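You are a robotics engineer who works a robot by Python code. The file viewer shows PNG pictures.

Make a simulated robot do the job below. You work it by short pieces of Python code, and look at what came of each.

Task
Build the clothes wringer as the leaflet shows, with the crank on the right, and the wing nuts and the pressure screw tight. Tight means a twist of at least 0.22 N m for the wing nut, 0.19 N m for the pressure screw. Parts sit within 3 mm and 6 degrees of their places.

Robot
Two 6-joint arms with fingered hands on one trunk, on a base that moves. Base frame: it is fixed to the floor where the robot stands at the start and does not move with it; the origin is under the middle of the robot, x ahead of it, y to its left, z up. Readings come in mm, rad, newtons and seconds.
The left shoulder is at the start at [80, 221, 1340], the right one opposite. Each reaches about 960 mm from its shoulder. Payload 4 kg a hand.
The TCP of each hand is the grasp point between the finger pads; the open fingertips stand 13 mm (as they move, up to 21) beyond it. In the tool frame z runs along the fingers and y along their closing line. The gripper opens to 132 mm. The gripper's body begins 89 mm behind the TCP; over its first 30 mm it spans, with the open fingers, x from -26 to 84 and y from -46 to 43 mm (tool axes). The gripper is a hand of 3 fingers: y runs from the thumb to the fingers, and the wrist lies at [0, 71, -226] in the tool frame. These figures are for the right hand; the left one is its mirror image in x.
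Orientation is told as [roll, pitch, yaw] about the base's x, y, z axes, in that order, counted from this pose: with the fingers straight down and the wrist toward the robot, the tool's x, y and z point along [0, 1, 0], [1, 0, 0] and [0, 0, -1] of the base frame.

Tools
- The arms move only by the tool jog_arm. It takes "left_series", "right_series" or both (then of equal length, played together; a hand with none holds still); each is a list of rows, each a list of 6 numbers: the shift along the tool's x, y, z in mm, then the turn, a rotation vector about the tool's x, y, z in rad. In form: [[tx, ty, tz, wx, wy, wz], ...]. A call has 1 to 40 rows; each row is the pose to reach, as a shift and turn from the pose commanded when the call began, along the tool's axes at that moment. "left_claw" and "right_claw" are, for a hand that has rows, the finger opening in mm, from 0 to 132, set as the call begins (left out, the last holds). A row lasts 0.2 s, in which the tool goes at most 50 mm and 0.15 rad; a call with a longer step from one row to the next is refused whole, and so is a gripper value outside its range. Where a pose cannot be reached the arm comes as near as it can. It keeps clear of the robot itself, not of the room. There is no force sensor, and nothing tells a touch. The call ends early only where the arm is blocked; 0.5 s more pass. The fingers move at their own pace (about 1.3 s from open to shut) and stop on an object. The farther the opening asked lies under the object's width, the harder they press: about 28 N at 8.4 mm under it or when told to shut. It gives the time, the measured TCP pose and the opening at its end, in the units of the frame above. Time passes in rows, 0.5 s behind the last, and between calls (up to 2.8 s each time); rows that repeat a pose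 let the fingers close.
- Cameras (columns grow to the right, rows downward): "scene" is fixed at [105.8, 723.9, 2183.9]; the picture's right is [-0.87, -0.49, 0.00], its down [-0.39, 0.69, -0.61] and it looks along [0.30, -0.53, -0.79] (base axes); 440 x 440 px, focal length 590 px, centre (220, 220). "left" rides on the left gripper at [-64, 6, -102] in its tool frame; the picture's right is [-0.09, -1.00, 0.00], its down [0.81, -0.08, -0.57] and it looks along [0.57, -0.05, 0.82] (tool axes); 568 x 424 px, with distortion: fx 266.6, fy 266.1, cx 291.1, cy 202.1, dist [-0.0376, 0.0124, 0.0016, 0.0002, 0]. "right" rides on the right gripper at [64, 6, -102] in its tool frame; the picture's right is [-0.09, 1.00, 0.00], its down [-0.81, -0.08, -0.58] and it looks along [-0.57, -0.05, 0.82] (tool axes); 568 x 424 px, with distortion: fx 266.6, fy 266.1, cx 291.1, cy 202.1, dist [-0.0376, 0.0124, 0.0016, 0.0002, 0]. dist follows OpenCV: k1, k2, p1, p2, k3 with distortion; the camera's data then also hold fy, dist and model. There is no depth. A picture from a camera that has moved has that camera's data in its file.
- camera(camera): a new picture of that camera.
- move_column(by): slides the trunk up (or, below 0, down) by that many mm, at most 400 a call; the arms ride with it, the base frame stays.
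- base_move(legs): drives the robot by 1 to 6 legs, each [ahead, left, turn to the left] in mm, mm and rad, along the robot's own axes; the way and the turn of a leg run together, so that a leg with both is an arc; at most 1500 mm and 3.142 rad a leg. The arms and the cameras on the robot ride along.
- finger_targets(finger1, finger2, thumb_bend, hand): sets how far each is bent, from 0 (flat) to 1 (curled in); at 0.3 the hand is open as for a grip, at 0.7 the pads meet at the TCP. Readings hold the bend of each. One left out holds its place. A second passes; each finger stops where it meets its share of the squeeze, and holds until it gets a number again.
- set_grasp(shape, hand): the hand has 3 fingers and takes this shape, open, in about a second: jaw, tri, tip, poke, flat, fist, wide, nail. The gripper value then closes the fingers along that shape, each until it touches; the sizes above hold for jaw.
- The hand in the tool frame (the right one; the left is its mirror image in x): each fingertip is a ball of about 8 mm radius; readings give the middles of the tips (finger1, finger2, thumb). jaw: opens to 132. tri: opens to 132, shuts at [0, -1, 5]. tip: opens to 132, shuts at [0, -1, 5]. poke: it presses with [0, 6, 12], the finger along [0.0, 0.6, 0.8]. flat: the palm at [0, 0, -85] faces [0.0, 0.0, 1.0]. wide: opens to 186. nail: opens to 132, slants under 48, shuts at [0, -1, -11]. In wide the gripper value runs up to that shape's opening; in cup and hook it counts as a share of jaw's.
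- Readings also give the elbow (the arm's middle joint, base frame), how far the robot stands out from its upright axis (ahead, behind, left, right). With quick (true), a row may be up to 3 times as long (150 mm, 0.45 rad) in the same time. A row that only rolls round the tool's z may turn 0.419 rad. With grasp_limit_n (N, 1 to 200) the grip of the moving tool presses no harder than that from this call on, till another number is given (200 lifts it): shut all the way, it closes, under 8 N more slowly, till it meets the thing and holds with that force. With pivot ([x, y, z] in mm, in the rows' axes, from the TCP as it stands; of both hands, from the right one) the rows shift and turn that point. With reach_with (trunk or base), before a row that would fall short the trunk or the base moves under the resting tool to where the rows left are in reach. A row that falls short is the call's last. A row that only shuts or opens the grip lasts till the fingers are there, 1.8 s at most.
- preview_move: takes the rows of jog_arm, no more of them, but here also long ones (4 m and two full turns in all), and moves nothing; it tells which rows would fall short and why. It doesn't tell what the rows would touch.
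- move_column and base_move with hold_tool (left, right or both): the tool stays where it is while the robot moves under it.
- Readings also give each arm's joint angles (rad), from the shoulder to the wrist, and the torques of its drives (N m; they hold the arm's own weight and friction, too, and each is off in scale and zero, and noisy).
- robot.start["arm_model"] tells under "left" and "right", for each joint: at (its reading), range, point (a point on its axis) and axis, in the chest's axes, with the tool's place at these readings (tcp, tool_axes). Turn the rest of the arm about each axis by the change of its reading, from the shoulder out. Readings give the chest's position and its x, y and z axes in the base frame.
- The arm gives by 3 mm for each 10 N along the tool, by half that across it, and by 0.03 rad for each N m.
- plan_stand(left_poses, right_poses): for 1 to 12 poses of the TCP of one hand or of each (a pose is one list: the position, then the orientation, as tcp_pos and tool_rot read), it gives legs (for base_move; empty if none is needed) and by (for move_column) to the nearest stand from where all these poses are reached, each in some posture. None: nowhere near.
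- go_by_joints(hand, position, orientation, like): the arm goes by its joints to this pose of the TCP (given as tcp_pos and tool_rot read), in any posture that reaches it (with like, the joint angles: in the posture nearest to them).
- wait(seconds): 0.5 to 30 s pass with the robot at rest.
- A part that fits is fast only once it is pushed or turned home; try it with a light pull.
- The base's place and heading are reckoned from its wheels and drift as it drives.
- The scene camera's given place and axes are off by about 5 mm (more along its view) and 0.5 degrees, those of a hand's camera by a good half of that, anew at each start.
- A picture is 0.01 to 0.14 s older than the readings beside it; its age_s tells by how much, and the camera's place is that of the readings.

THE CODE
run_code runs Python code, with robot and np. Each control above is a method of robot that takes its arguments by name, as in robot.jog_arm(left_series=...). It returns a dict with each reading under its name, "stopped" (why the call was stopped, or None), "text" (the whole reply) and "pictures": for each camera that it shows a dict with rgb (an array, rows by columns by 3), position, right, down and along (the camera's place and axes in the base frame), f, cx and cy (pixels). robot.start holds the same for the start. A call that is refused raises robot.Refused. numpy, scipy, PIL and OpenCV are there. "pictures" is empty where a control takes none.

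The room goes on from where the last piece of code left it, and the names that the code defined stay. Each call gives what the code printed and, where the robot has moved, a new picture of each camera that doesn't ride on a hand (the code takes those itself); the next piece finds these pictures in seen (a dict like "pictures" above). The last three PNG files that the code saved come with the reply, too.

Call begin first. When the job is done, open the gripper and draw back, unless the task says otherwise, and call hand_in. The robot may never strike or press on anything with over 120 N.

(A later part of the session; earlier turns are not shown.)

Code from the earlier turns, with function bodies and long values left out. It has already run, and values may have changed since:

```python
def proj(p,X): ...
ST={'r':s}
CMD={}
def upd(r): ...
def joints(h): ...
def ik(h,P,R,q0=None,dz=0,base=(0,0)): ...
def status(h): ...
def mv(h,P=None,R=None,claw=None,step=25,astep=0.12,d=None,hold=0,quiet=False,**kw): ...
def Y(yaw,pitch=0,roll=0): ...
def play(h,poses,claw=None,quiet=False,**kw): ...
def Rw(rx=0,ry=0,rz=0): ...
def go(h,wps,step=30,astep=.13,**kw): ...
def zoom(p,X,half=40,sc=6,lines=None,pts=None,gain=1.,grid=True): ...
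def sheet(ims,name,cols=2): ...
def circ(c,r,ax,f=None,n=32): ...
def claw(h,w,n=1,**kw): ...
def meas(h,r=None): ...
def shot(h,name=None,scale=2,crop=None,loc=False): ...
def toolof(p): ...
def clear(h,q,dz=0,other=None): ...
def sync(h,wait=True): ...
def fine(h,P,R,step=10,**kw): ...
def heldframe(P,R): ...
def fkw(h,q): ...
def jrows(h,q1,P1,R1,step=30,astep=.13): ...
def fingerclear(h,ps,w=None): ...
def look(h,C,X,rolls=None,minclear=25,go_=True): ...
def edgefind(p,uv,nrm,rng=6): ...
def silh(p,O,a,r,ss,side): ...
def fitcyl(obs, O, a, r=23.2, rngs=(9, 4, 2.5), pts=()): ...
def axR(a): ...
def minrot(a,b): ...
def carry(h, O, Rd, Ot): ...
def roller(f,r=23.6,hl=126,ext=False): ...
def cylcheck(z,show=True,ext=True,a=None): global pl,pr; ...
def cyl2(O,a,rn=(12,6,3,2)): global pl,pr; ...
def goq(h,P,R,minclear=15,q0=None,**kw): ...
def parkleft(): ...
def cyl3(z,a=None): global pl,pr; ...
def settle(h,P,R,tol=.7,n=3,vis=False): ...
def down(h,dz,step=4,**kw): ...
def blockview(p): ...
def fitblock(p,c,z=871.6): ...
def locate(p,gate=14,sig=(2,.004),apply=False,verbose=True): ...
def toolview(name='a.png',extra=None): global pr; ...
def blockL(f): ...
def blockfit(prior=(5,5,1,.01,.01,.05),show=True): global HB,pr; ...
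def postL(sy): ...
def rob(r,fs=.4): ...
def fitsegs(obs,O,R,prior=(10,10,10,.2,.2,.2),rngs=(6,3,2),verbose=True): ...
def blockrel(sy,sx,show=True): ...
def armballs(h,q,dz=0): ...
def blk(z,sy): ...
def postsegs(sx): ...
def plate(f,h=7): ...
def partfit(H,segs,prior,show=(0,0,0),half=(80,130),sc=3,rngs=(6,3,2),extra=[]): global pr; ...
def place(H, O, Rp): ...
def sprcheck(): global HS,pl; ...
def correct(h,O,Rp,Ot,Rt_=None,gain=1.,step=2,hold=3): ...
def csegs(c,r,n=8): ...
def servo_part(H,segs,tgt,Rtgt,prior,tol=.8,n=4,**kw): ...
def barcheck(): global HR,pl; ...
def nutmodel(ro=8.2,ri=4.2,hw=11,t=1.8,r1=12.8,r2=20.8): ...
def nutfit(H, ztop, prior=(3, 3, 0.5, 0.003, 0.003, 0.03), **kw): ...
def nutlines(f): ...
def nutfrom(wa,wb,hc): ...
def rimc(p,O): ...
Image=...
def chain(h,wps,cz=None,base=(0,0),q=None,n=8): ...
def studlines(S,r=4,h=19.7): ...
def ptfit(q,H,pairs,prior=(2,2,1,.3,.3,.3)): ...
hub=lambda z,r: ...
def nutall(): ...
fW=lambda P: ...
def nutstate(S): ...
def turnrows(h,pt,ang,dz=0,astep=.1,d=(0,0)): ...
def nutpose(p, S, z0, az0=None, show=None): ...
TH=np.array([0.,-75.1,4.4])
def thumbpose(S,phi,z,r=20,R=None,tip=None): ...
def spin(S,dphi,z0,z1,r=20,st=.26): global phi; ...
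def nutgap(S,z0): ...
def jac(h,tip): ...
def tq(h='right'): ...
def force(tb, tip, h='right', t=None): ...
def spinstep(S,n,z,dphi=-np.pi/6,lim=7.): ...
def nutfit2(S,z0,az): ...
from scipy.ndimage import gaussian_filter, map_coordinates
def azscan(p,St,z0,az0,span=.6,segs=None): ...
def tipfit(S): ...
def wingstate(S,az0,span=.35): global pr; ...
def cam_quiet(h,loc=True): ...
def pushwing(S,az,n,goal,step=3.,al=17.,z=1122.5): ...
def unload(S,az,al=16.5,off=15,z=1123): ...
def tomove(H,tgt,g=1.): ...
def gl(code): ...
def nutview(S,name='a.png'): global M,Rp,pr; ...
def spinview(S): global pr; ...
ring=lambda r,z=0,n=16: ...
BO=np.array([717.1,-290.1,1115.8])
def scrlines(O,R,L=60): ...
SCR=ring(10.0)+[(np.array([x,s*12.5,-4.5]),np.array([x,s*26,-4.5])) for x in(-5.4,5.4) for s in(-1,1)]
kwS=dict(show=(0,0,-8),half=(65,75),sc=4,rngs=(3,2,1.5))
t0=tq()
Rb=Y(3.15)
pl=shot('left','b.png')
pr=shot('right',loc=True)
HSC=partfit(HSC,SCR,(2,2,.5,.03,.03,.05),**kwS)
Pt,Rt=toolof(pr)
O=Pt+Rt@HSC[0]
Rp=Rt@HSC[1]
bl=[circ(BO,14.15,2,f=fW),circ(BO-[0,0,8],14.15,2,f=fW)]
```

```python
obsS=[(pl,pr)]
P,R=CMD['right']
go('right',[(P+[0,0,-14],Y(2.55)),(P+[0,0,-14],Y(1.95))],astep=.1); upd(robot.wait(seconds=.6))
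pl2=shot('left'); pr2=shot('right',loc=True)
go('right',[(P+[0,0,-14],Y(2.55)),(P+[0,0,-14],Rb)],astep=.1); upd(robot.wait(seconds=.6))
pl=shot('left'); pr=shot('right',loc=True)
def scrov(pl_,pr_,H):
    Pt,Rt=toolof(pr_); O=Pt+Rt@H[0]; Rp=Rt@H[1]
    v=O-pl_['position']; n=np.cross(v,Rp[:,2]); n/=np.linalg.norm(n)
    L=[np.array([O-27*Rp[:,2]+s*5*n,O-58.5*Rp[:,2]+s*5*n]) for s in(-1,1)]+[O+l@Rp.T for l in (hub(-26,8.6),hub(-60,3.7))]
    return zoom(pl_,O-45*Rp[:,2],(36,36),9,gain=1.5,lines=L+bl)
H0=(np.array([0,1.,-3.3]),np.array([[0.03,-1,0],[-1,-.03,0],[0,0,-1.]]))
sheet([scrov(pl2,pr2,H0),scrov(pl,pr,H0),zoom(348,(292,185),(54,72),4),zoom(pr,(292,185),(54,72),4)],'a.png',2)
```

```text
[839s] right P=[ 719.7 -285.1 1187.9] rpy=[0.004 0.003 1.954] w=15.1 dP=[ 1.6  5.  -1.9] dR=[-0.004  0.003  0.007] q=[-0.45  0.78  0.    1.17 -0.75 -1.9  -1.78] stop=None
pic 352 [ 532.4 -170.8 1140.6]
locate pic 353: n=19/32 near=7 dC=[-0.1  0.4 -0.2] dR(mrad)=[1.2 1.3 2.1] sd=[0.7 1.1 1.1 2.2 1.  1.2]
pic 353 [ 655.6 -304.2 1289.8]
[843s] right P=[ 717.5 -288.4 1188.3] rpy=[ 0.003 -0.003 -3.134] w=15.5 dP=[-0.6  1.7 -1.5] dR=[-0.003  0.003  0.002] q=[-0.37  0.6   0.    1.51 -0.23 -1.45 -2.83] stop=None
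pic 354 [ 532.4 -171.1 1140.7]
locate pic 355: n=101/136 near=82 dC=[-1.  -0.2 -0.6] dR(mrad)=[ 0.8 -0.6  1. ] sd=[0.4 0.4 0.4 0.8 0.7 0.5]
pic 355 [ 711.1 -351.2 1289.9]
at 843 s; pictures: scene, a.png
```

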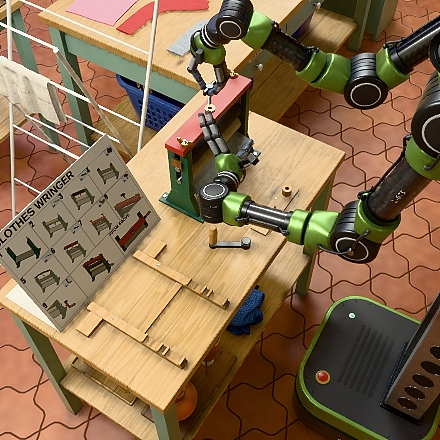

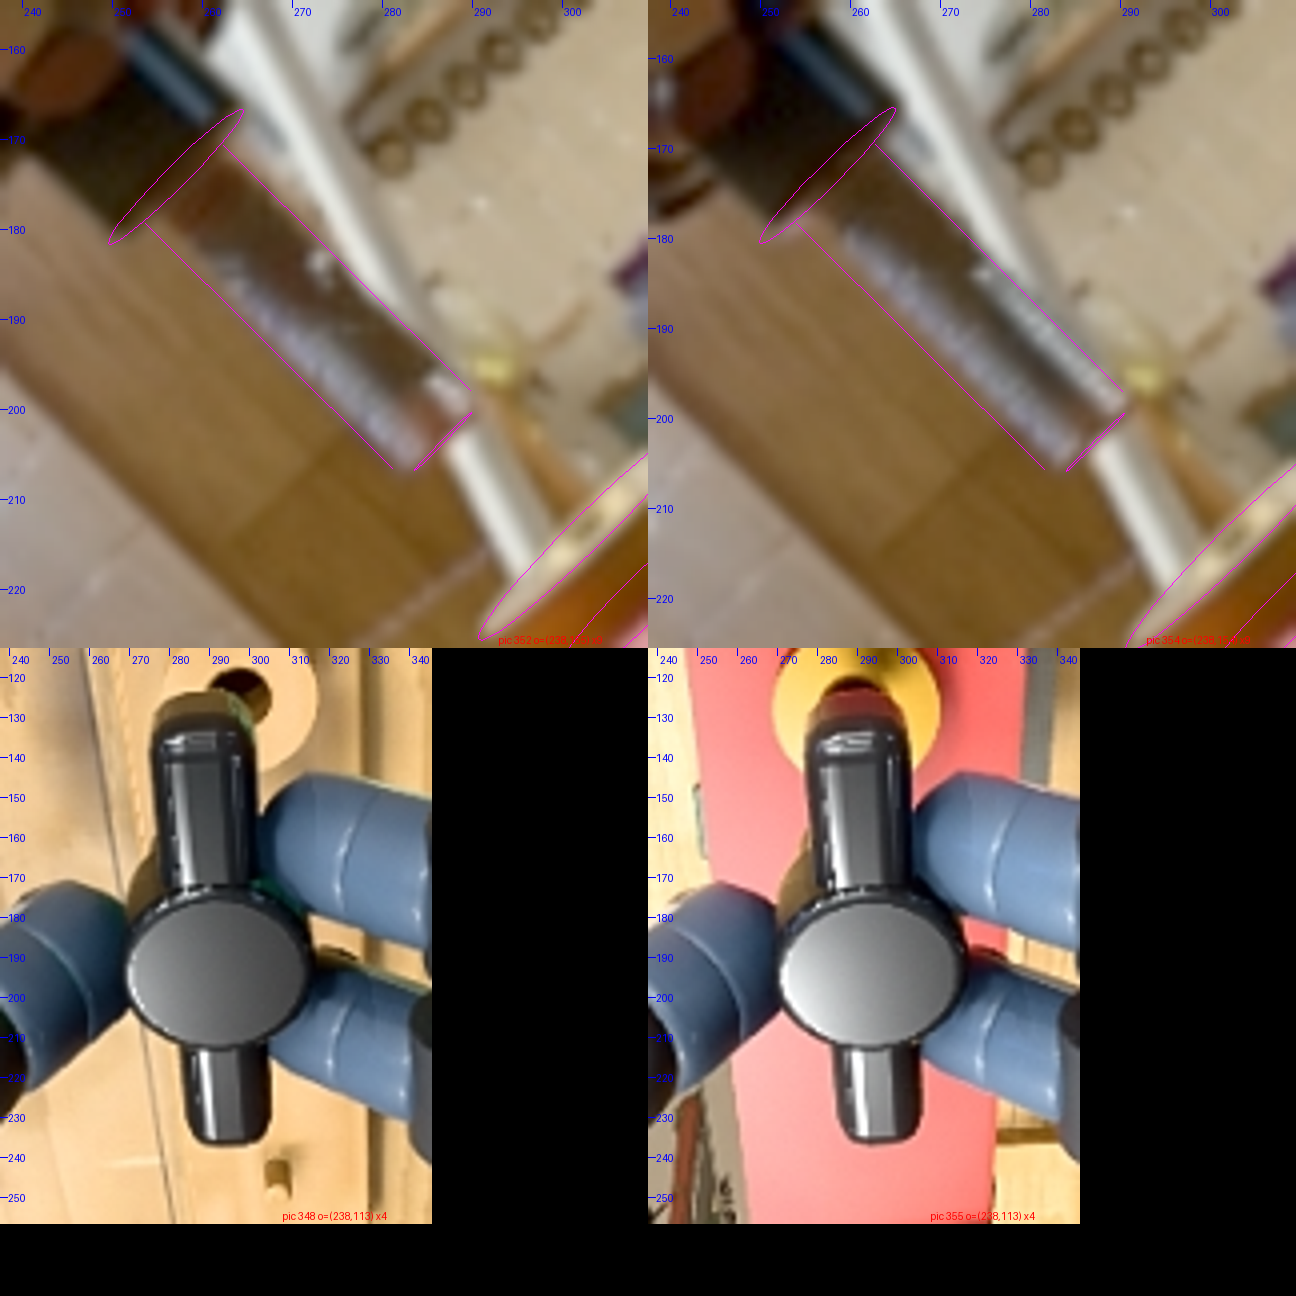

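```python
HSC=H0
def scrstate():
    global pr,pl
    pr=cam_quiet('right'); pl=cam_quiet('left',False); Pt,Rt=toolof(pr); O=Pt+Rt@HSC[0]; Rp=Rt@HSC[1]; tip=O-60*Rp[:,2]
    print('tip-boss',(tip-BO).round(1),'axis',Rp[:,2].round(3),'F',force(t0,HSC[0]).round(1),tq()); return tip,Rp
def scrims(): return [scrov(pl,pr,HSC),zoom(pr,(292,175),(54,81),4)]
t0=tq(); tip,Rp=scrstate()
d=BO+[0,0,2.5]-tip; print(d)
mv('right',d=d,step=2,hold=2); t0=tq(); tip,Rp=scrstate(); sheet(scrims(),'a.png')
```

```text
tip-boss [-1.2  3.5 15.5] axis [0.003 0.002 1.   ] F [0. 0. 0.] [-0.6  19.38  0.79  7.13 -0.07  0.7   0.  ]
[  1.239  -3.5   -13.035]
[845s] right P=[ 718.5 -292.2 1174.3] rpy=[ 0.004 -0.003 -3.134] w=15.5 dP=[-0.8  1.4 -2.5] dR=[-0.004  0.003  0.002] q=[-0.36  0.58  0.    1.5  -0.23 -1.42 -2.83] stop=None
tip-boss [-0.9 -0.2  1.8] axis [0.003 0.002 1.   ] F [0. 0. 0.] [-0.63 19.81  0.81  7.06 -0.09  0.76  0.03]
at 845 s; pictures: scene, a.png
```

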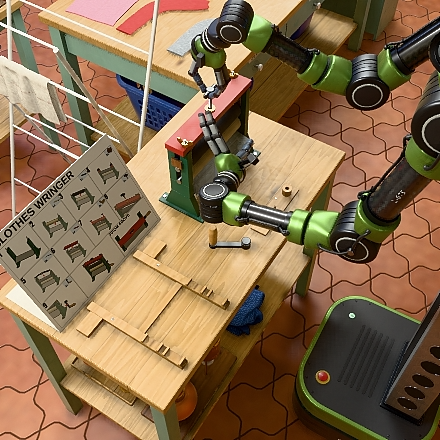

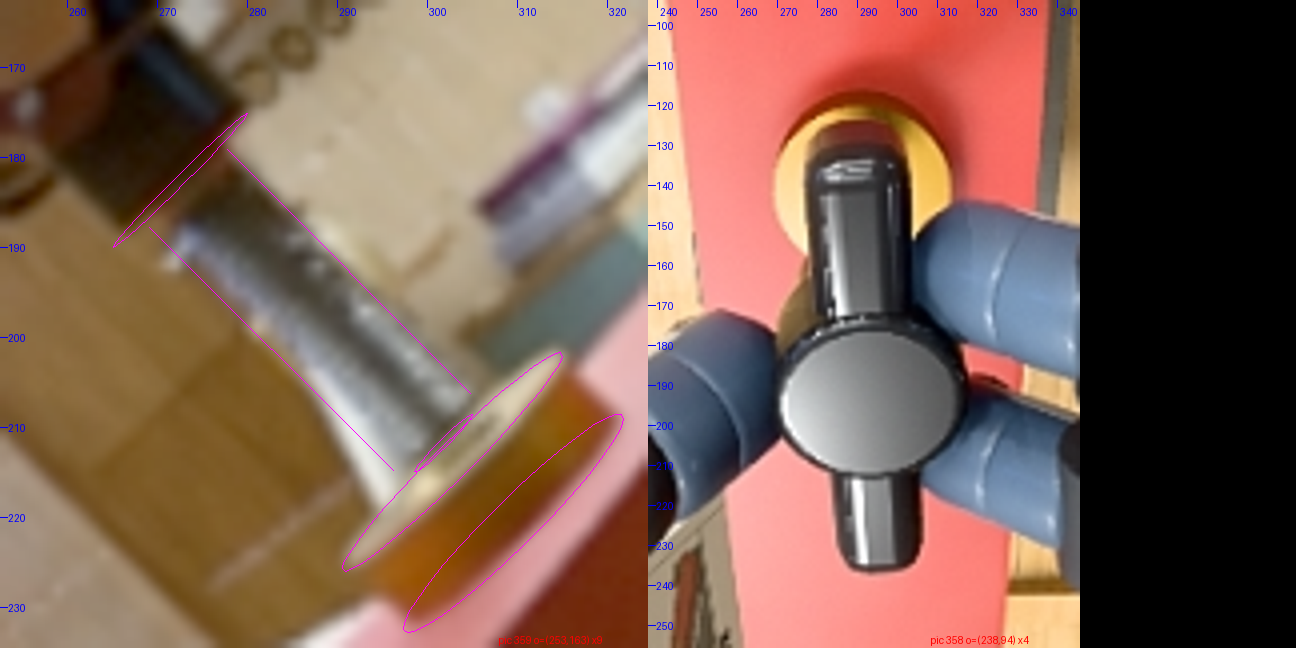

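```python
ims=[]
mv('right',d=[.8,.2,-1],step=1,hold=1,quiet=True); tip,Rp=scrstate()
for i in range(4):
    e=(BO-tip)*.5; mv('right',d=[e[0],e[1],-2.5],step=1.25,hold=1,quiet=True); tip,Rp=scrstate(); 
    if force(t0,HSC[0])[2]<-4: break
sheet(scrims(),'a.png')
```

```text
tip-boss [-0.4  0.5  1.7] axis [0.003 0.002 1.   ] F [-0.8 -0.4  0.9] [-0.48 19.54  0.8   7.5  -0.04  0.66 -0.03]
tip-boss [-0.2  0.3 -0.6] axis [0.003 0.002 1.   ] F [ 0.  -0.1  0.3] [-0.54 20.03  0.86  7.14 -0.06  0.79  0.  ]
tip-boss [ 0.5  0.7 -2.8] axis [0.004 0.001 1.   ] F [-0.1 -0.4  0.1] [-0.21 18.96  0.83  7.44 -0.07  0.78 -0.01]
tip-boss [ 0.5  0.4 -6.4] axis [0.004 0.002 1.   ] F [ 0.3 -0.3 -0.2] [-0.44 19.77  0.87  6.97 -0.16  0.8  -0.01]
tip-boss [-0.6  0.5 -8.4] axis [0.003 0.002 1.   ] F [-0.4 -0.1  0.6] [-0.9  18.76  0.77  7.66 -0.15  0.77  0.02]
at 850 s; pictures: scene, a.png
```

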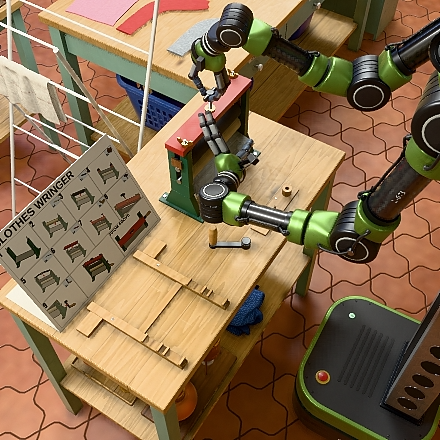

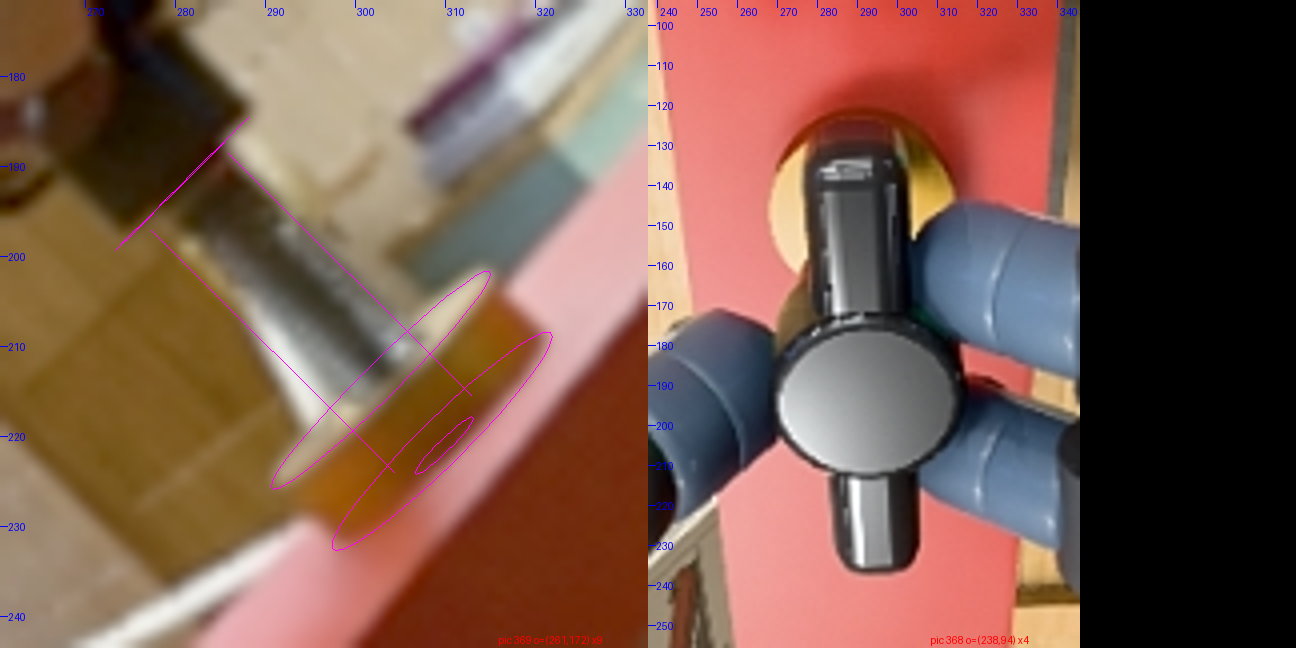

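```python
for i in range(11):
    e=(BO-tip)*.4; mv('right',d=[e[0],e[1],-2.5],step=1.25,hold=1,quiet=True); tip,Rp=scrstate(); 
    if force(t0,HSC[0])[2]<-3.5: break
sheet(scrims(),'a.png'); status('right')
```

```text
tip-boss [ -0.1  -0.4 -11.5] axis [0.003 0.002 1.   ] F [ 0.3 -0.5 -0.8] [-0.15 18.74  0.67  6.99 -0.11  0.77 -0.04]
tip-boss [  0.4  -0.5 -14.4] axis [0.003 0.002 1.   ] F [ 0.2 -0.6 -0.6] [-0.12 18.74  0.76  7.1  -0.15  0.77 -0.04]
tip-boss [ -0.9  -0.8 -16.9] axis [0.002 0.002 1.   ] F [-0.4 -0.7  0.9] [-0.23 18.84  0.84  7.77 -0.17  0.75 -0.05]
tip-boss [ -0.1  -0.3 -19.9] axis [0.003 0.002 1.   ] F [-0.2 -0.6  0.1] [-0.4  19.14  0.79  7.23 -0.2   0.73 -0.04]
tip-boss [  0.3  -0.7 -21.3] axis [0.003 0.002 1.   ] F [ 0.5 -1.1 -0.1] [ 0.3  19.6   0.85  7.09 -0.23  0.82 -0.11]
tip-boss [  0.4   0.  -24.3] axis [0.005 0.003 1.   ] F [ 0.1 -0.5  0.1] [-0.22 19.66  0.78  7.19 -0.18  0.77 -0.02]
tip-boss [ -0.6   0.3 -26.3] axis [0.003 0.002 1.   ] F [-1.9 -1.1  0.6] [-0.21 18.29  0.81  7.4  -0.15  0.36 -0.07]
tip-boss [ -0.2   0.8 -27.5] axis [0.003 0.002 1.   ] F [-2.8 -2.  -1.4] [ 0.03 17.63  0.77  6.12 -0.27 -0.06 -0.15]
tip-boss [  0.1   0.8 -27.6] axis [0.003 0.001 1.   ] F [-0.6 -2.2 -5.6] [ 0.72 15.56  0.87  4.83 -0.26  0.15 -0.2 ]
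[859s] right P=[ 720.1 -291.1 1145.3] rpy=[ 0.003 -0.002 -3.132] w=15.0 dP=[-0.3  2.8  2. ] dR=[-0.003  0.002  0.004] q=[-0.36  0.56  0.    1.45 -0.23 -1.35 -2.81] stop=None
at 859 s; pictures: scene, a.png
```

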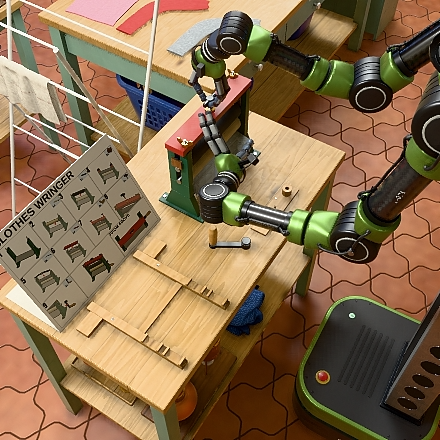

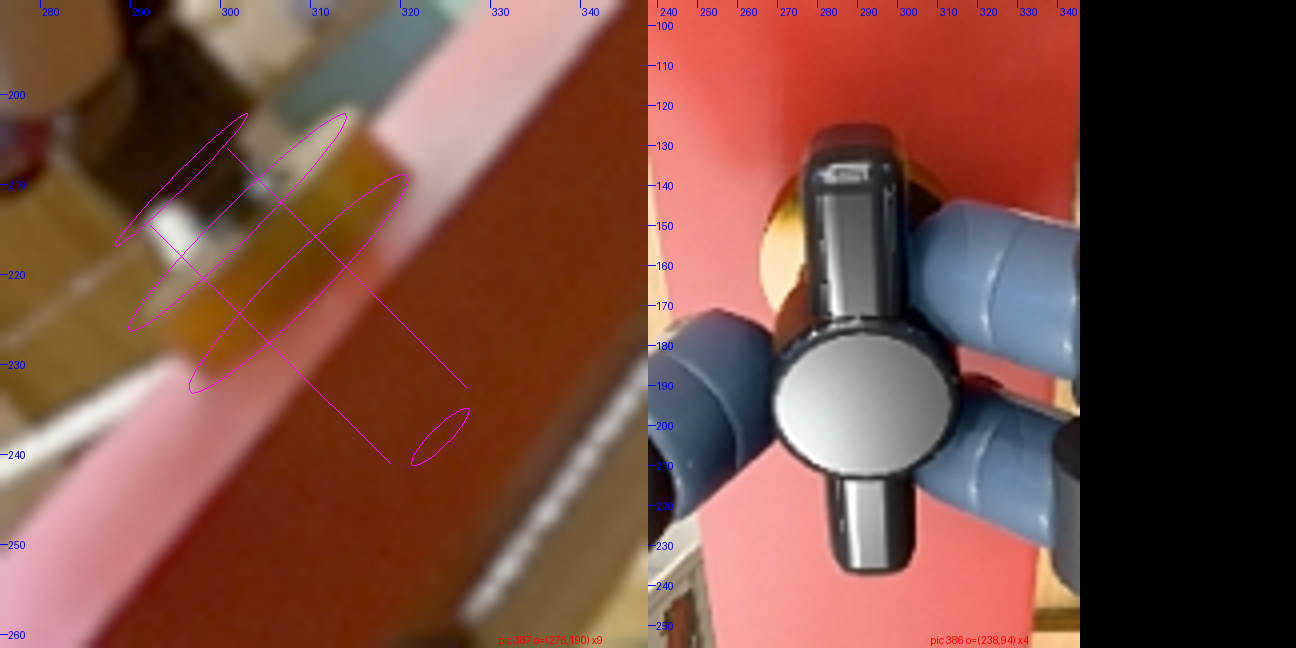

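```python
mv('right',d=[0.2,0.5,.7],step=1,quiet=True)
ps=turnrows('right',HSC[0],-1.5,-.4)
q_=joints('right'); nok=0
for i,(P,R) in enumerate(ps):
    q_,e,m=ik('right',P,R,q_)
    if e<2e-3 and m>.06 and q_[3]>.4 and nok==i and clear('right',q_)[0]>15: nok=i+1
print(nok,clear('right',q_))
ims=[]
for k in range(0,nok,5):
    pp=ps[k:min(k+5,nok)]
    play('right',pp+[pp[-1]]); tip,Rp=scrstate(); ims+=[zoom(pr,(292,175),(54,81),3)]
sheet(ims+[scrov(pl,pr,HSC)],'a.png',4)
```

```text
14 (115, 'bar')
[860s] right P=[ 720.1 -290.3 1144.5] rpy=[0.005 0.001 2.653] w=15.1 dP=[-0.4  3.6  0.7] dR=[-0.005  0.001  0.006] q=[-0.41  0.61  0.    1.35 -0.53 -1.5  -2.33] stop=None
tip-boss [  0.9   1.1 -27.6] axis [0.004 0.003 1.   ] F [-2.1 -1.2 -3.4] [-0.58 16.86  0.79  5.36 -0.24 -0.08 -0.07]
[862s] right P=[ 720.3 -291.8 1145.2] rpy=[0.003 0.001 2.154] w=15.1 dP=[0.1 2.5 1.5] dR=[-0.002  0.002  0.007] q=[-0.44  0.7   0.    1.19 -0.7  -1.72 -1.89] stop=None
tip-boss [  1.   -0.4 -28.4] axis [-0.001  0.002  1.   ] F [-4.4 -2.6 -2.4] [-0.49 17.27  0.66  4.8  -0.45 -0.66 -0.31]
[863s] right P=[ 720.2 -292.3 1145. ] rpy=[0.006 0.005 1.753] w=15.3 dP=[0.4 2.1 1.4] dR=[-0.006  0.005  0.006] q=[-0.44  0.8   0.    1.01 -0.73 -1.92 -1.54] stop=None
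tip-boss [  1.8  -0.8 -28.1] axis [0.004 0.005 1.   ] F [-2.5 -1.7 -2.2] [-0.32 18.92  1.    4.94 -0.16 -0.27 -0.05]
at 863 s; pictures: scene
```

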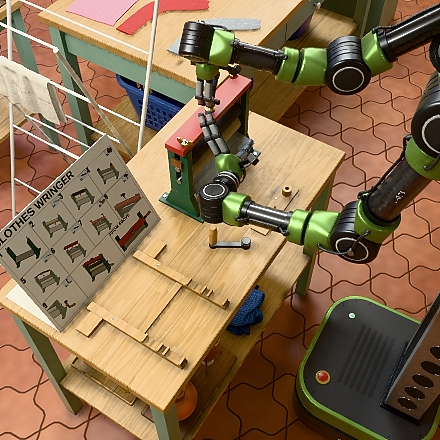

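```python
mv('right',d=[-.8,.4,3.2],step=1.1,hold=1); tip,Rp=scrstate()
sheet(ims+[zoom(pr,(292,175),(54,81),3)],'a.png',4); scrov(pl,pr,HSC).save('b.png')
```

```text
[864s] right P=[ 720.1 -292.3 1145.4] rpy=[0.007 0.005 1.752] w=15.2 dP=[ 1.1  1.7 -1.4] dR=[-0.006  0.006  0.005] q=[-0.44  0.8   0.    1.02 -0.73 -1.92 -1.54] stop=None
tip-boss [  1.1  -0.1 -28.5] axis [0.005 0.006 1.   ] F [-5.3 -1.3  3.5] [-1.15 21.51  0.92  6.32 -0.24 -0.78 -0.33]
at 864 s; pictures: scene, a.png, b.png
```

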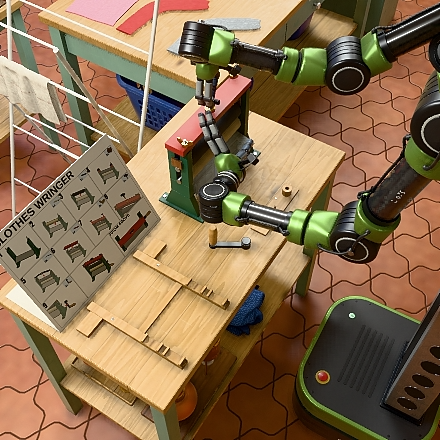

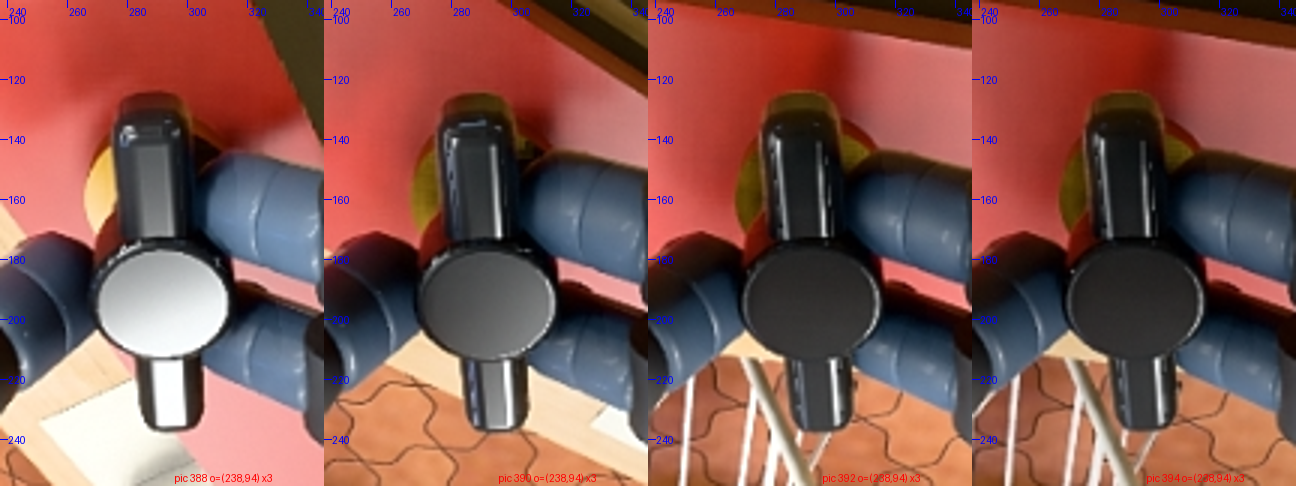

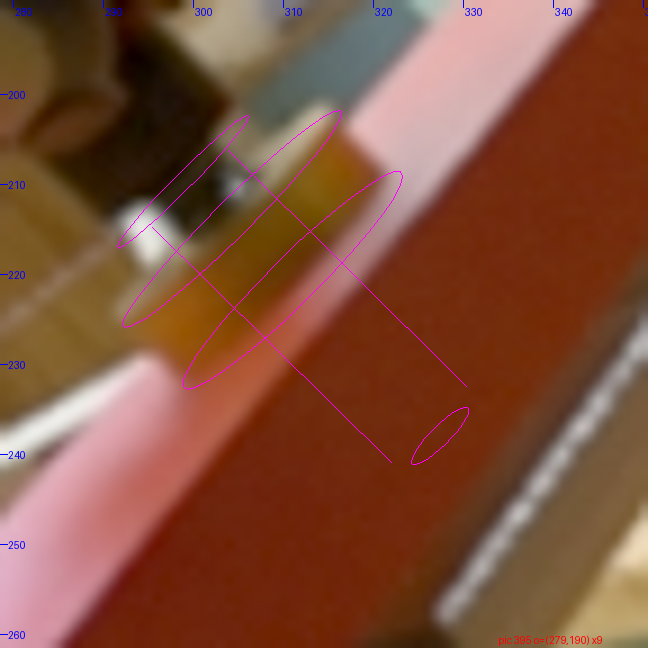

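```python
mv('right',d=[.8,0,-1.2],step=1,hold=0,quiet=True)
claw('right',45,2)
mv('right',d=[0,0,35],step=10)
go('left',[(CMD['left'][0]+[-65,85,0],None)])
go('right',[(CMD['right'][0],Y(2.4)),(CMD['right'][0]+[-30,0,0],Y(3.05))])
claw('right',132,1)
pr=shot('right','b.png',loc=True)
def scrfit(p,z0,az0,span=.5):
    az=azscan(p,BO,z0,az0,span,segs=SCR[16:])
    O,Rp=fitsegs([(p,SCR)],[BO[0],BO[1],z0],Rw(0,0,az-np.pi/2),prior=(.5,.5,2,.002,.002,.1),rngs=(3,2,1.5),verbose=False)
    az=np.arctan2(Rp[1,1],Rp[0,1]); print('screw top',O.round(1),'az',round(az,2))
    return O,az,zoom(p,O-[0,0,8],(60,55),4,lines=[O+np.array(s,float)@Rp.T for s in SCR])
O,az,im=scrfit(pr,1148.2,.2); im.save('a.png'); print(toolof(pr)[0]-CMD['right'][0])
```

```text
claw 45 -> 44.5 [[12.3, 30.2, 4.8], [-12.9, 31.3, 4.1], [0.0, -30.8, 3.8]] [0.56, 0.56, 0.57]
[868s] right P=[ 717.6 -289.2 1178.8] rpy=[-0.001  0.004  1.751] w=44.5 dP=[-2.2  4.8 -1.8] dR=[-0.004 -0.002  0.004] q=[-0.44  0.82  0.    1.08 -0.75 -1.98 -1.6 ] stop=None
[869s] left P=[ 567.5 -157.9 1135.5] rpy=[-2.155 -0.855  1.016] w=183.4 dP=[-0.8 -4.1 -1. ] dR=[-0.002  0.001  0.003] q=[ 0.3  -0.01  0.    1.47  1.35 -1.69 -1.12] stop=None
[872s] right P=[ 687.4 -292.5 1178.5] rpy=[ 0.007 -0.004  3.047] w=44.5 dP=[-2.4  1.5 -2.1] dR=[-0.007  0.005  0.   ] q=[-0.4   0.53  0.    1.61 -0.31 -1.5  -2.73] stop=None
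claw 132 -> 131.7 [[11.5, 74.3, 4.7], [-11.4, 73.8, 4.9], [0.2, -75.3, 3.9]] [0.3, 0.3, 0.3]
locate pic 396: n=131/167 near=103 dC=[0.6 0.3 0.8] dR(mrad)=[-1.2 -0.6  1.1] sd=[0.4 0.3 0.3 0.6 0.6 0.5]
pic 396 [ 674.6 -353.9 1281.2]
screw top [ 717.6 -290.  1148.2] az 0.1
[-2.456  3.56  -1.409]
at 873 s; pictures: scene, b.png, a.png
```

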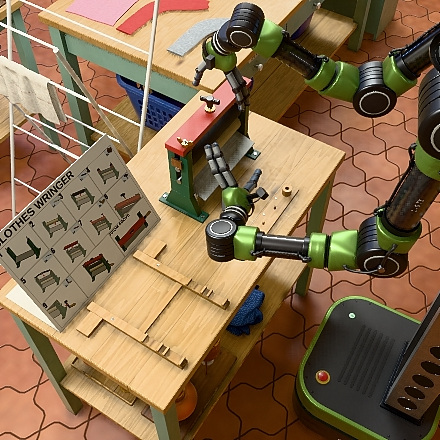

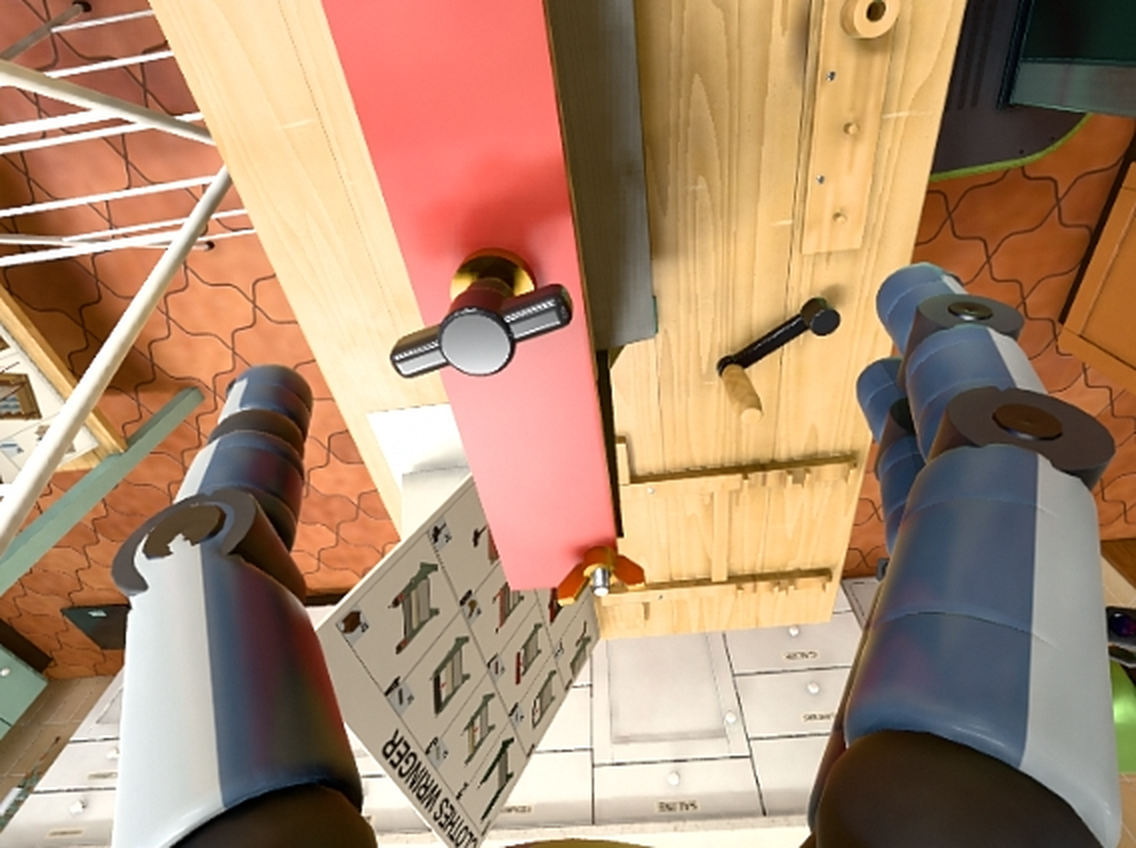

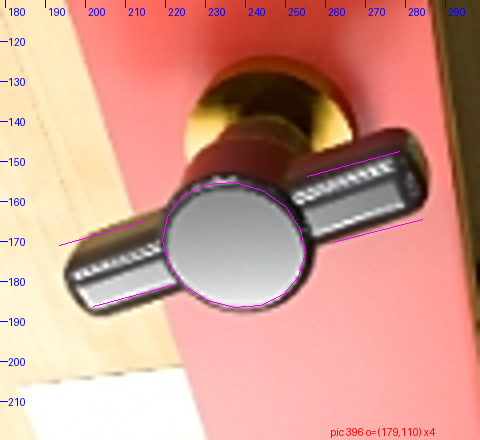

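```python
Rs=Y(3.05); OFF=np.array([-2.,2.6,-1.4]); SB=np.array([717.3,-290.1,1148.])
phi=1.75
pss=[thumbpose(SB,a,1138,25.5) for a in np.arange(0,6.3,.8)]
print([(round(ik('right',P,R)[2],2),clear('right',ik('right',P,R)[0]),fingerclear('right',[(P,R)])) for P,R in pss])
Pl,Rl=CMD['left']; lt=Pl+np.array(ST['r']['left_fingertips'])@Rl.T
print(min(np.linalg.norm(lt-(P+R@[x,74,z]),axis=1).min() for P,R in pss for x in(-12,12) for z in(5,-50)))
```

```text
[(np.float64(0.31), (114, 'bar'), (11, 'bar')), (np.float64(0.34), (116, 'bar'), (1, 'arm')), (np.float64(0.36), (122, 'bar'), (-10, 'arm')), (np.float64(0.35), (128, 'bar'), (-3, 'arm')), (np.float64(0.32), (131, 'bar'), (11, 'bar')), (np.float64(0.29), (126, 'sideR'), (11, 'bar')), (np.float64(0.27), (117, 'sideR'), (11, 'bar')), (np.float64(0.29), (115, 'bar'), (11, 'bar'))]
102.40053209005357
at 873 s; pictures: none, as the robot has not moved
```

```python
go('left',[(CMD['left'][0]+[-10,25,0],None)])
P,R=thumbpose(SB,phi,1140.5,25.5)
go('right',[(P+[0,0,28],R)],step=20); go('right',[(P,R)],step=7); upd(robot.wait(seconds=.5))
_=spinview(SB); TB=tq(); OFF=(OFF+toolof(pr)[0]-CMD['right'][0])/2
def leftview(): 
    global pl
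    pl=cam_quiet('left',False); return zoom(pl,BO+[0,0,3],(40,37),6,gain=1.5)
l0=leftview()
spin(SB,-2*np.pi,1140.5,1139.3,r=25.5,st=.22); upd(robot.wait(seconds=.5)); _=spinview(SB)
O,az,im=scrfit(pr,1146.8,1.15); sheet([im,l0,leftview()],'a.png',3)
```

```text
[874s] left P=[ 557.  -130.8 1137.1] rpy=[-2.159 -0.855  1.016] w=183.4 dP=[-1.3 -1.9  0.6] dR=[-0.003 -0.002 -0.   ] q=[ 0.38 -0.01  0.    1.47  1.34 -1.76 -1.14] stop=None
[875s] right P=[ 639.3 -258.3 1173.1] rpy=[0.01  0.    3.048] w=131.7 dP=[-0.7  2.4 -1.2] dR=[-0.01   0.001  0.001] q=[-0.5   0.45  0.    1.72 -0.37 -1.56 -2.66] stop=None
[876s] right P=[ 638.1 -260.4 1145.2] rpy=[ 0.01  -0.001  3.048] w=131.7 dP=[-1.8  0.3 -1.1] dR=[-0.01   0.002  0.001] q=[-0.5   0.41  0.    1.69 -0.37 -1.5  -2.64] stop=None
thumb r 25.3 phi 1.81 z 1140.8 off [-3.6  2.3 -1.5] [0.2, -75.3, 3.9] [-0.38, 15.97, 0.89, 6.89, -0.13, 0.56, -0.02]
thumb r 26.7 phi 1.75 z 1140.0 off [-3.2  3.7 -0.9] [0.2, -75.3, 3.9] [0.21, 16.63, 0.93, 7.35, -0.51, 1.03, -0.05]
screw top [ 716.9 -290.5 1148. ] az 1.39
at 884 s; pictures: scene, a.png
```

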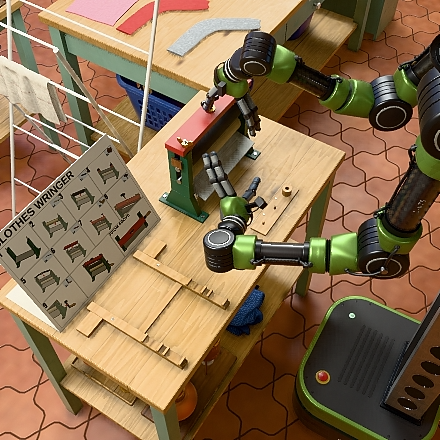

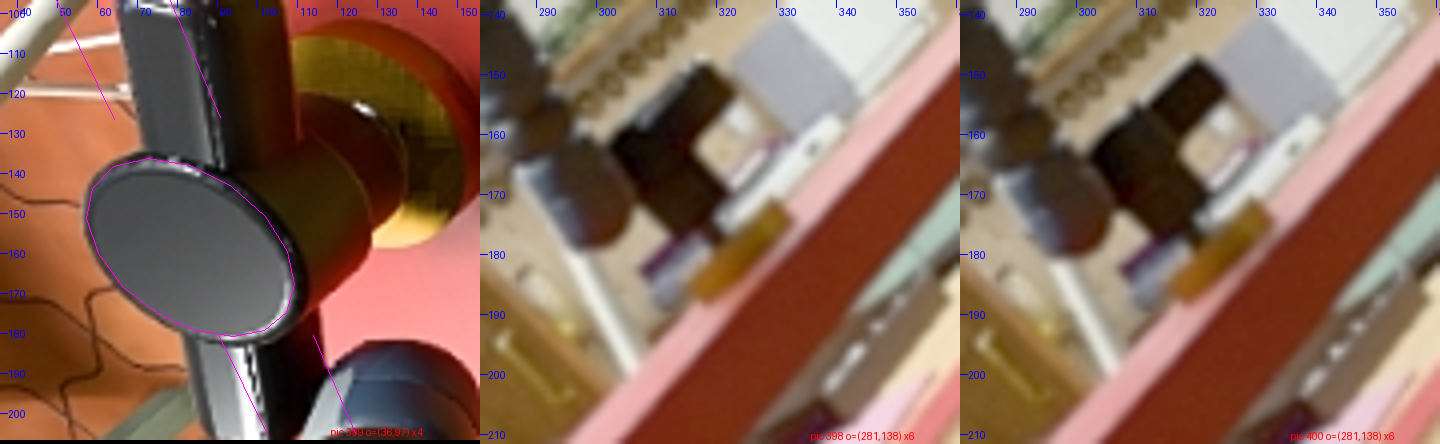

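```python
TB=np.array([-.35,16.0,.8,7.0,-.15,.6,-.02])
def spinstep(S,n,z0,z1,dphi=-np.pi/6,lim=7.,r=20):
    for i in range(n):
        za,zb=z0+(z1-z0)*i/n,z0+(z1-z0)*(i+1)/n
        if not spin(S,dphi,za,zb,r=r,st=.2): return True
        F=force(TB,TH); t=np.array([np.sin(phi),-np.cos(phi),0]); rr=np.array([np.cos(phi),np.sin(phi),0])
        P,R=meas('right'); d=P+R@np.array(ST['r']['right_fingertips'][2])-S
        print(f"phi {phi%(2*np.pi):.2f} z {zb:.1f} Ft {F@t:.1f} Fr {F@rr:.1f} Fz {F[2]:.1f} lag {(np.arctan2(d[1],d[0])-phi+np.pi)%(2*np.pi)-np.pi:.2f} r {np.hypot(*d[:2]):.1f}")
        if np.hypot(*F[:2])>lim: return True
    return False
hit=spinstep(SB,16,1139.3,1136.3,dphi=-np.pi/4,lim=5.5,r=25.5); print(hit)
sheet([spinview(SB),leftview()],'a.png')
```

```text
phi 0.96 z 1139.1 Ft 2.4 Fr 0.0 Fz -0.6 lag -0.02 r 27.5
phi 0.18 z 1138.9 Ft 2.0 Fr 0.1 Fz 0.4 lag 0.07 r 26.7
phi 5.68 z 1138.7 Ft 1.5 Fr 0.2 Fz -1.9 lag 0.05 r 27.6
phi 4.89 z 1138.5 Ft 2.5 Fr -0.6 Fz -0.5 lag 0.11 r 24.5
phi 4.11 z 1138.4 Ft 2.5 Fr 0.1 Fz -0.6 lag 0.06 r 23.7
phi 3.32 z 1138.2 Ft 2.0 Fr -0.4 Fz -0.9 lag 0.07 r 25.3
phi 2.54 z 1138.0 Ft 2.0 Fr -0.8 Fz -0.5 lag -0.02 r 25.3
phi 1.75 z 1137.8 Ft 2.5 Fr -0.7 Fz 0.2 lag -0.03 r 25.6
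phi 0.96 z 1137.6 Ft 1.7 Fr -0.5 Fz 0.2 lag -0.00 r 26.9
phi 0.18 z 1137.4 Ft 2.0 Fr -0.5 Fz 0.7 lag 0.05 r 27.4
phi 5.68 z 1137.2 Ft 2.6 Fr -1.2 Fz 0.5 lag 0.13 r 29.1
phi 4.89 z 1137.0 Ft 2.5 Fr -0.6 Fz -0.6 lag 0.09 r 25.8
phi 4.11 z 1136.9 Ft 2.4 Fr 0.2 Fz -0.4 lag 0.10 r 25.6
phi 3.32 z 1136.7 Ft 1.9 Fr -0.9 Fz -1.5 lag 0.11 r 24.2
phi 2.54 z 1136.5 Ft 2.3 Fr -1.3 Fz -0.6 lag -0.01 r 25.1
phi 1.75 z 1136.3 Ft 2.7 Fr -0.7 Fz -0.6 lag -0.02 r 26.7
False
thumb r 27.2 phi 1.76 z 1135.6 off [-3.2  3.7 -1.7] [-0.3, -74.8, 4.5] [0.48, 16.95, 0.76, 6.88, -0.34, 1.08, -0.08]
at 905 s; pictures: scene, a.png
```

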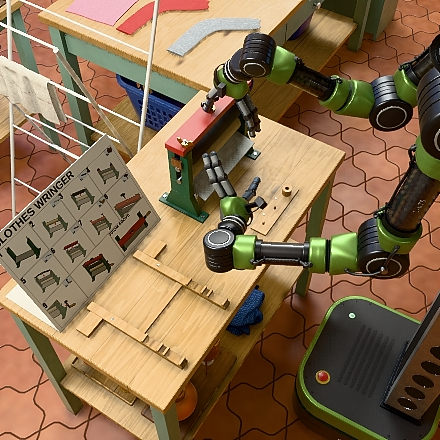

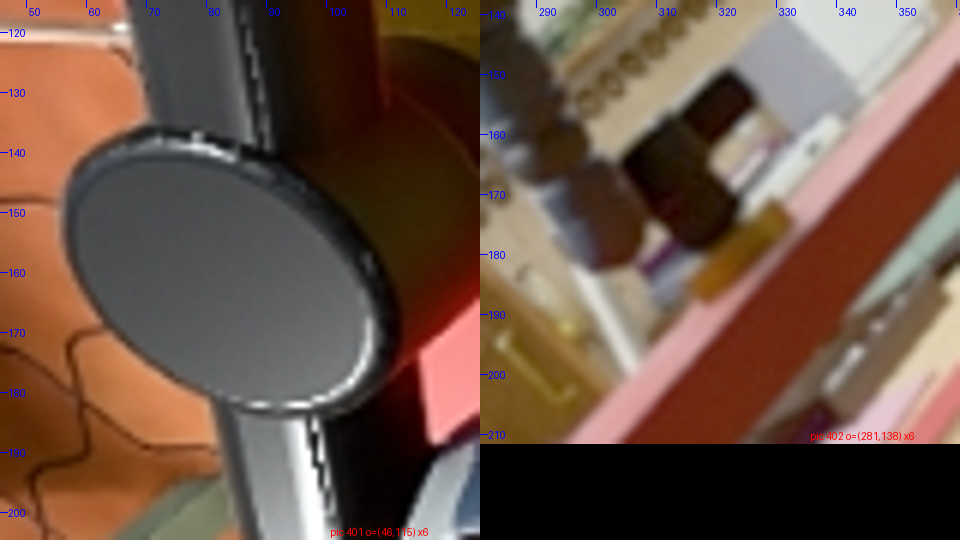

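```python
hit=spinstep(SB,4,1136.3,1135.8,dphi=-np.pi/4,lim=4.5,r=25.5)
if not hit: hit=spinstep(SB,16,1135.8,1135.2,dphi=-np.pi/8,lim=4.8,r=25.5)
print(hit); sheet([spinview(SB),leftview()],'a.png')
```

```text
phi 0.96 z 1136.2 Ft 1.8 Fr -0.6 Fz -0.1 lag -0.09 r 26.6
phi 0.18 z 1136.0 Ft 2.0 Fr -0.2 Fz 0.0 lag -0.01 r 28.9
phi 5.68 z 1135.9 Ft 2.2 Fr -0.8 Fz -0.5 lag 0.11 r 27.3
phi 4.89 z 1135.8 Ft 2.8 Fr -0.6 Fz -0.7 lag 0.10 r 26.0
phi 4.50 z 1135.8 Ft 2.2 Fr -0.8 Fz -0.2 lag 0.08 r 26.6
phi 4.11 z 1135.7 Ft 1.9 Fr -0.2 Fz -1.3 lag 0.02 r 25.4
phi 3.71 z 1135.7 Ft 1.7 Fr -0.5 Fz -1.4 lag 0.04 r 25.7
phi 3.32 z 1135.7 Ft 1.9 Fr -1.1 Fz -2.0 lag 0.12 r 25.1
phi 2.93 z 1135.6 Ft 2.2 Fr -1.0 Fz -0.6 lag 0.05 r 25.4
phi 2.54 z 1135.6 Ft 3.1 Fr -1.1 Fz -0.6 lag 0.10 r 25.4
phi 2.14 z 1135.5 Ft 9.9 Fr -0.7 Fz -1.5 lag 0.19 r 26.8
True
thumb r 29.4 phi 2.33 z 1134.8 off [-4.9  2.4 -0.3] [-0.1, -70.8, 6.1] [-1.33, 19.13, 0.83, 7.22, 0.27, 2.78, 0.24]
at 917 s; pictures: scene, a.png
```

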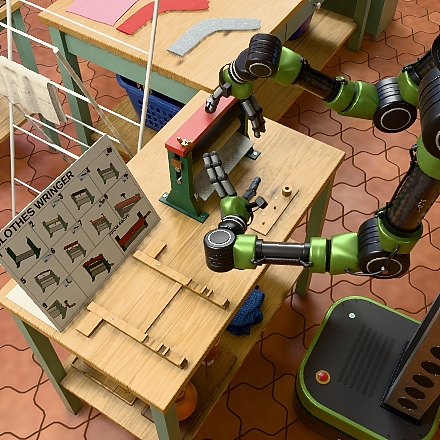

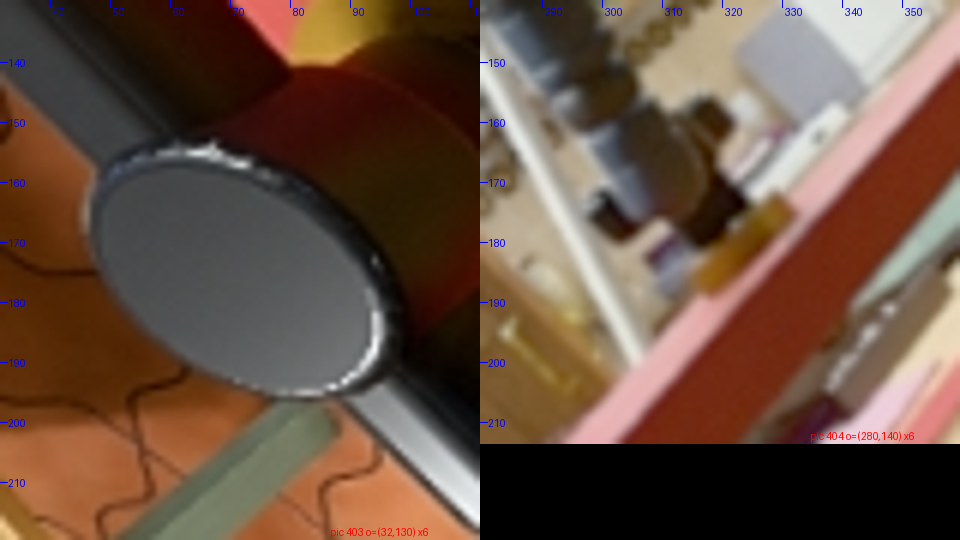

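```python
def hsegs(p,O,az):
    Rp=Rw(0,0,az-np.pi/2); c=Rp.T@(p['position']-O); a=np.linspace(0,2*np.pi,48,endpoint=False)
    cs=np.c_[np.sign(np.cos(a))*2.3+3*np.cos(a),-7+np.sign(np.sin(a))*2.5+3*np.sin(a)]
    ang=np.arctan2(cs[:,0]-c[0],c[2]-cs[:,1]); out=[]
    for k in (ang.argmin(),ang.argmax()):
        for s in(-1,1): out.append((np.array([cs[k,0],s*14,cs[k,1]]),np.array([cs[k,0],s*25.5,cs[k,1]])))
    return out
def haz(p,O,az0,span=.3):
    g=gaussian_filter(p['rgb'].astype(float),(.7,.7,0)); best=[]
    smp=lambda U:np.stack([map_coordinates(g[...,k],[U[:,1],U[:,0]],order=1) for k in range(3)],1)
    for az in az0+np.arange(-span,span,.01):
        segs=hsegs(p,O,az); R=Rw(0,0,az-np.pi/2)
        X=np.concatenate([a+(b-a)*np.linspace(0,1,8)[:,None] for a,b in segs]); uv=proj(p,O+X@R.T); tg=proj(p,O+(X+[0,.3,0])@R.T)-uv; n=np.c_[-tg[:,1],tg[:,0]]; n/=np.linalg.norm(n,axis=1)[:,None]
        best.append((np.minimum(np.linalg.norm(smp(uv+1.5*n)-smp(uv-1.5*n),axis=1),80).mean(),az))
    return max(best)[1]
SB=np.array([717.2,-290.1,1142.2])
def handlestate(az0,span=.3):
    global pr
    pr=cam_quiet('right'); az=haz(pr,SB,az0,span)
    Pt,Rt=toolof(pr); t=Pt+Rt@np.array(ST['r']['right_fingertips'][2])-SB
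    er=np.array([np.cos(az),np.sin(az),0]); et=np.array([np.sin(az),-np.cos(az),0])
    F=force(TB,TH); c=t+et*8; Mz=-(c[0]*F[1]-c[1]*F[0])/1000
    print(f"az {az:.2f} along {t@er:.1f} off {-t@et:.1f} z {t[2]+SB[2]:.1f} Ft {F@et:.1f} Fr {F@er:.1f} Fz {F[2]:.1f} M {Mz:.3f}",tq(),ST['r']['right_fingertips'][2])
    R=Rw(0,0,az-np.pi/2); L=[SB+np.array(s)@R.T for s in hsegs(pr,SB,az)]+[SB+hub(0,10)]
    return az,t,er,et,Mz,zoom(pr,SB-[0,0,6],(66,66),3,lines=L,gain=1.3)
az,t,er,et,Mz,im0=handlestate(1.83)
mv('right',d=-et*11,step=4,hold=1,quiet=True)
az,t,er,et,Mz,im1=handlestate(az)
mv('right',d=[0,0,26],step=9,quiet=True)
az2=az-np.pi; er=np.array([np.cos(az2),np.sin(az2),0]); et=np.array([np.sin(az2),-np.cos(az2),0])
c=np.array([SB[0],SB[1],1135.])+er*21-et*18.5; P=c-Rs@TH-OFF
go('right',[(P+[0,0,26],Rs),(P,Rs)],step=8); upd(robot.wait(seconds=.5))
az,t,er,et,Mz,im2=handlestate(az2); sheet([im0,im1,im2],'a.png',3)
```

```text
az 1.80 along 25.3 off 14.9 z 1134.9 Ft 9.5 Fr 2.6 Fz -1.5 M 0.259 [-1.33 19.13  0.83  7.22  0.27  2.78  0.24] [-0.1, -70.8, 6.1]
az 1.77 along 23.7 off 16.4 z 1137.8 Ft 2.8 Fr -0.2 Fz 0.9 M 0.065 [-0.17 16.93  0.77  7.75 -0.44  1.41  0.01] [-0.4, -78.9, 1.9]
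[923s] right P=[ 666.3 -301.1 1140.5] rpy=[0.005 0.003 3.052] w=131.8 dP=[-1.1  1.5 -0.3] dR=[-0.005 -0.003  0.005] q=[-0.4   0.42  0.    1.66 -0.31 -1.44 -2.72] stop=None
az -1.35 along 20.5 off 18.5 z 1135.8 Ft 0.3 Fr -0.1 Fz 0.3 M 0.005 [-0.43 16.34  0.79  7.06 -0.12  0.56 -0.02] [-0.4, -74.7, 4.1]
at 923 s; pictures: scene, a.png
```

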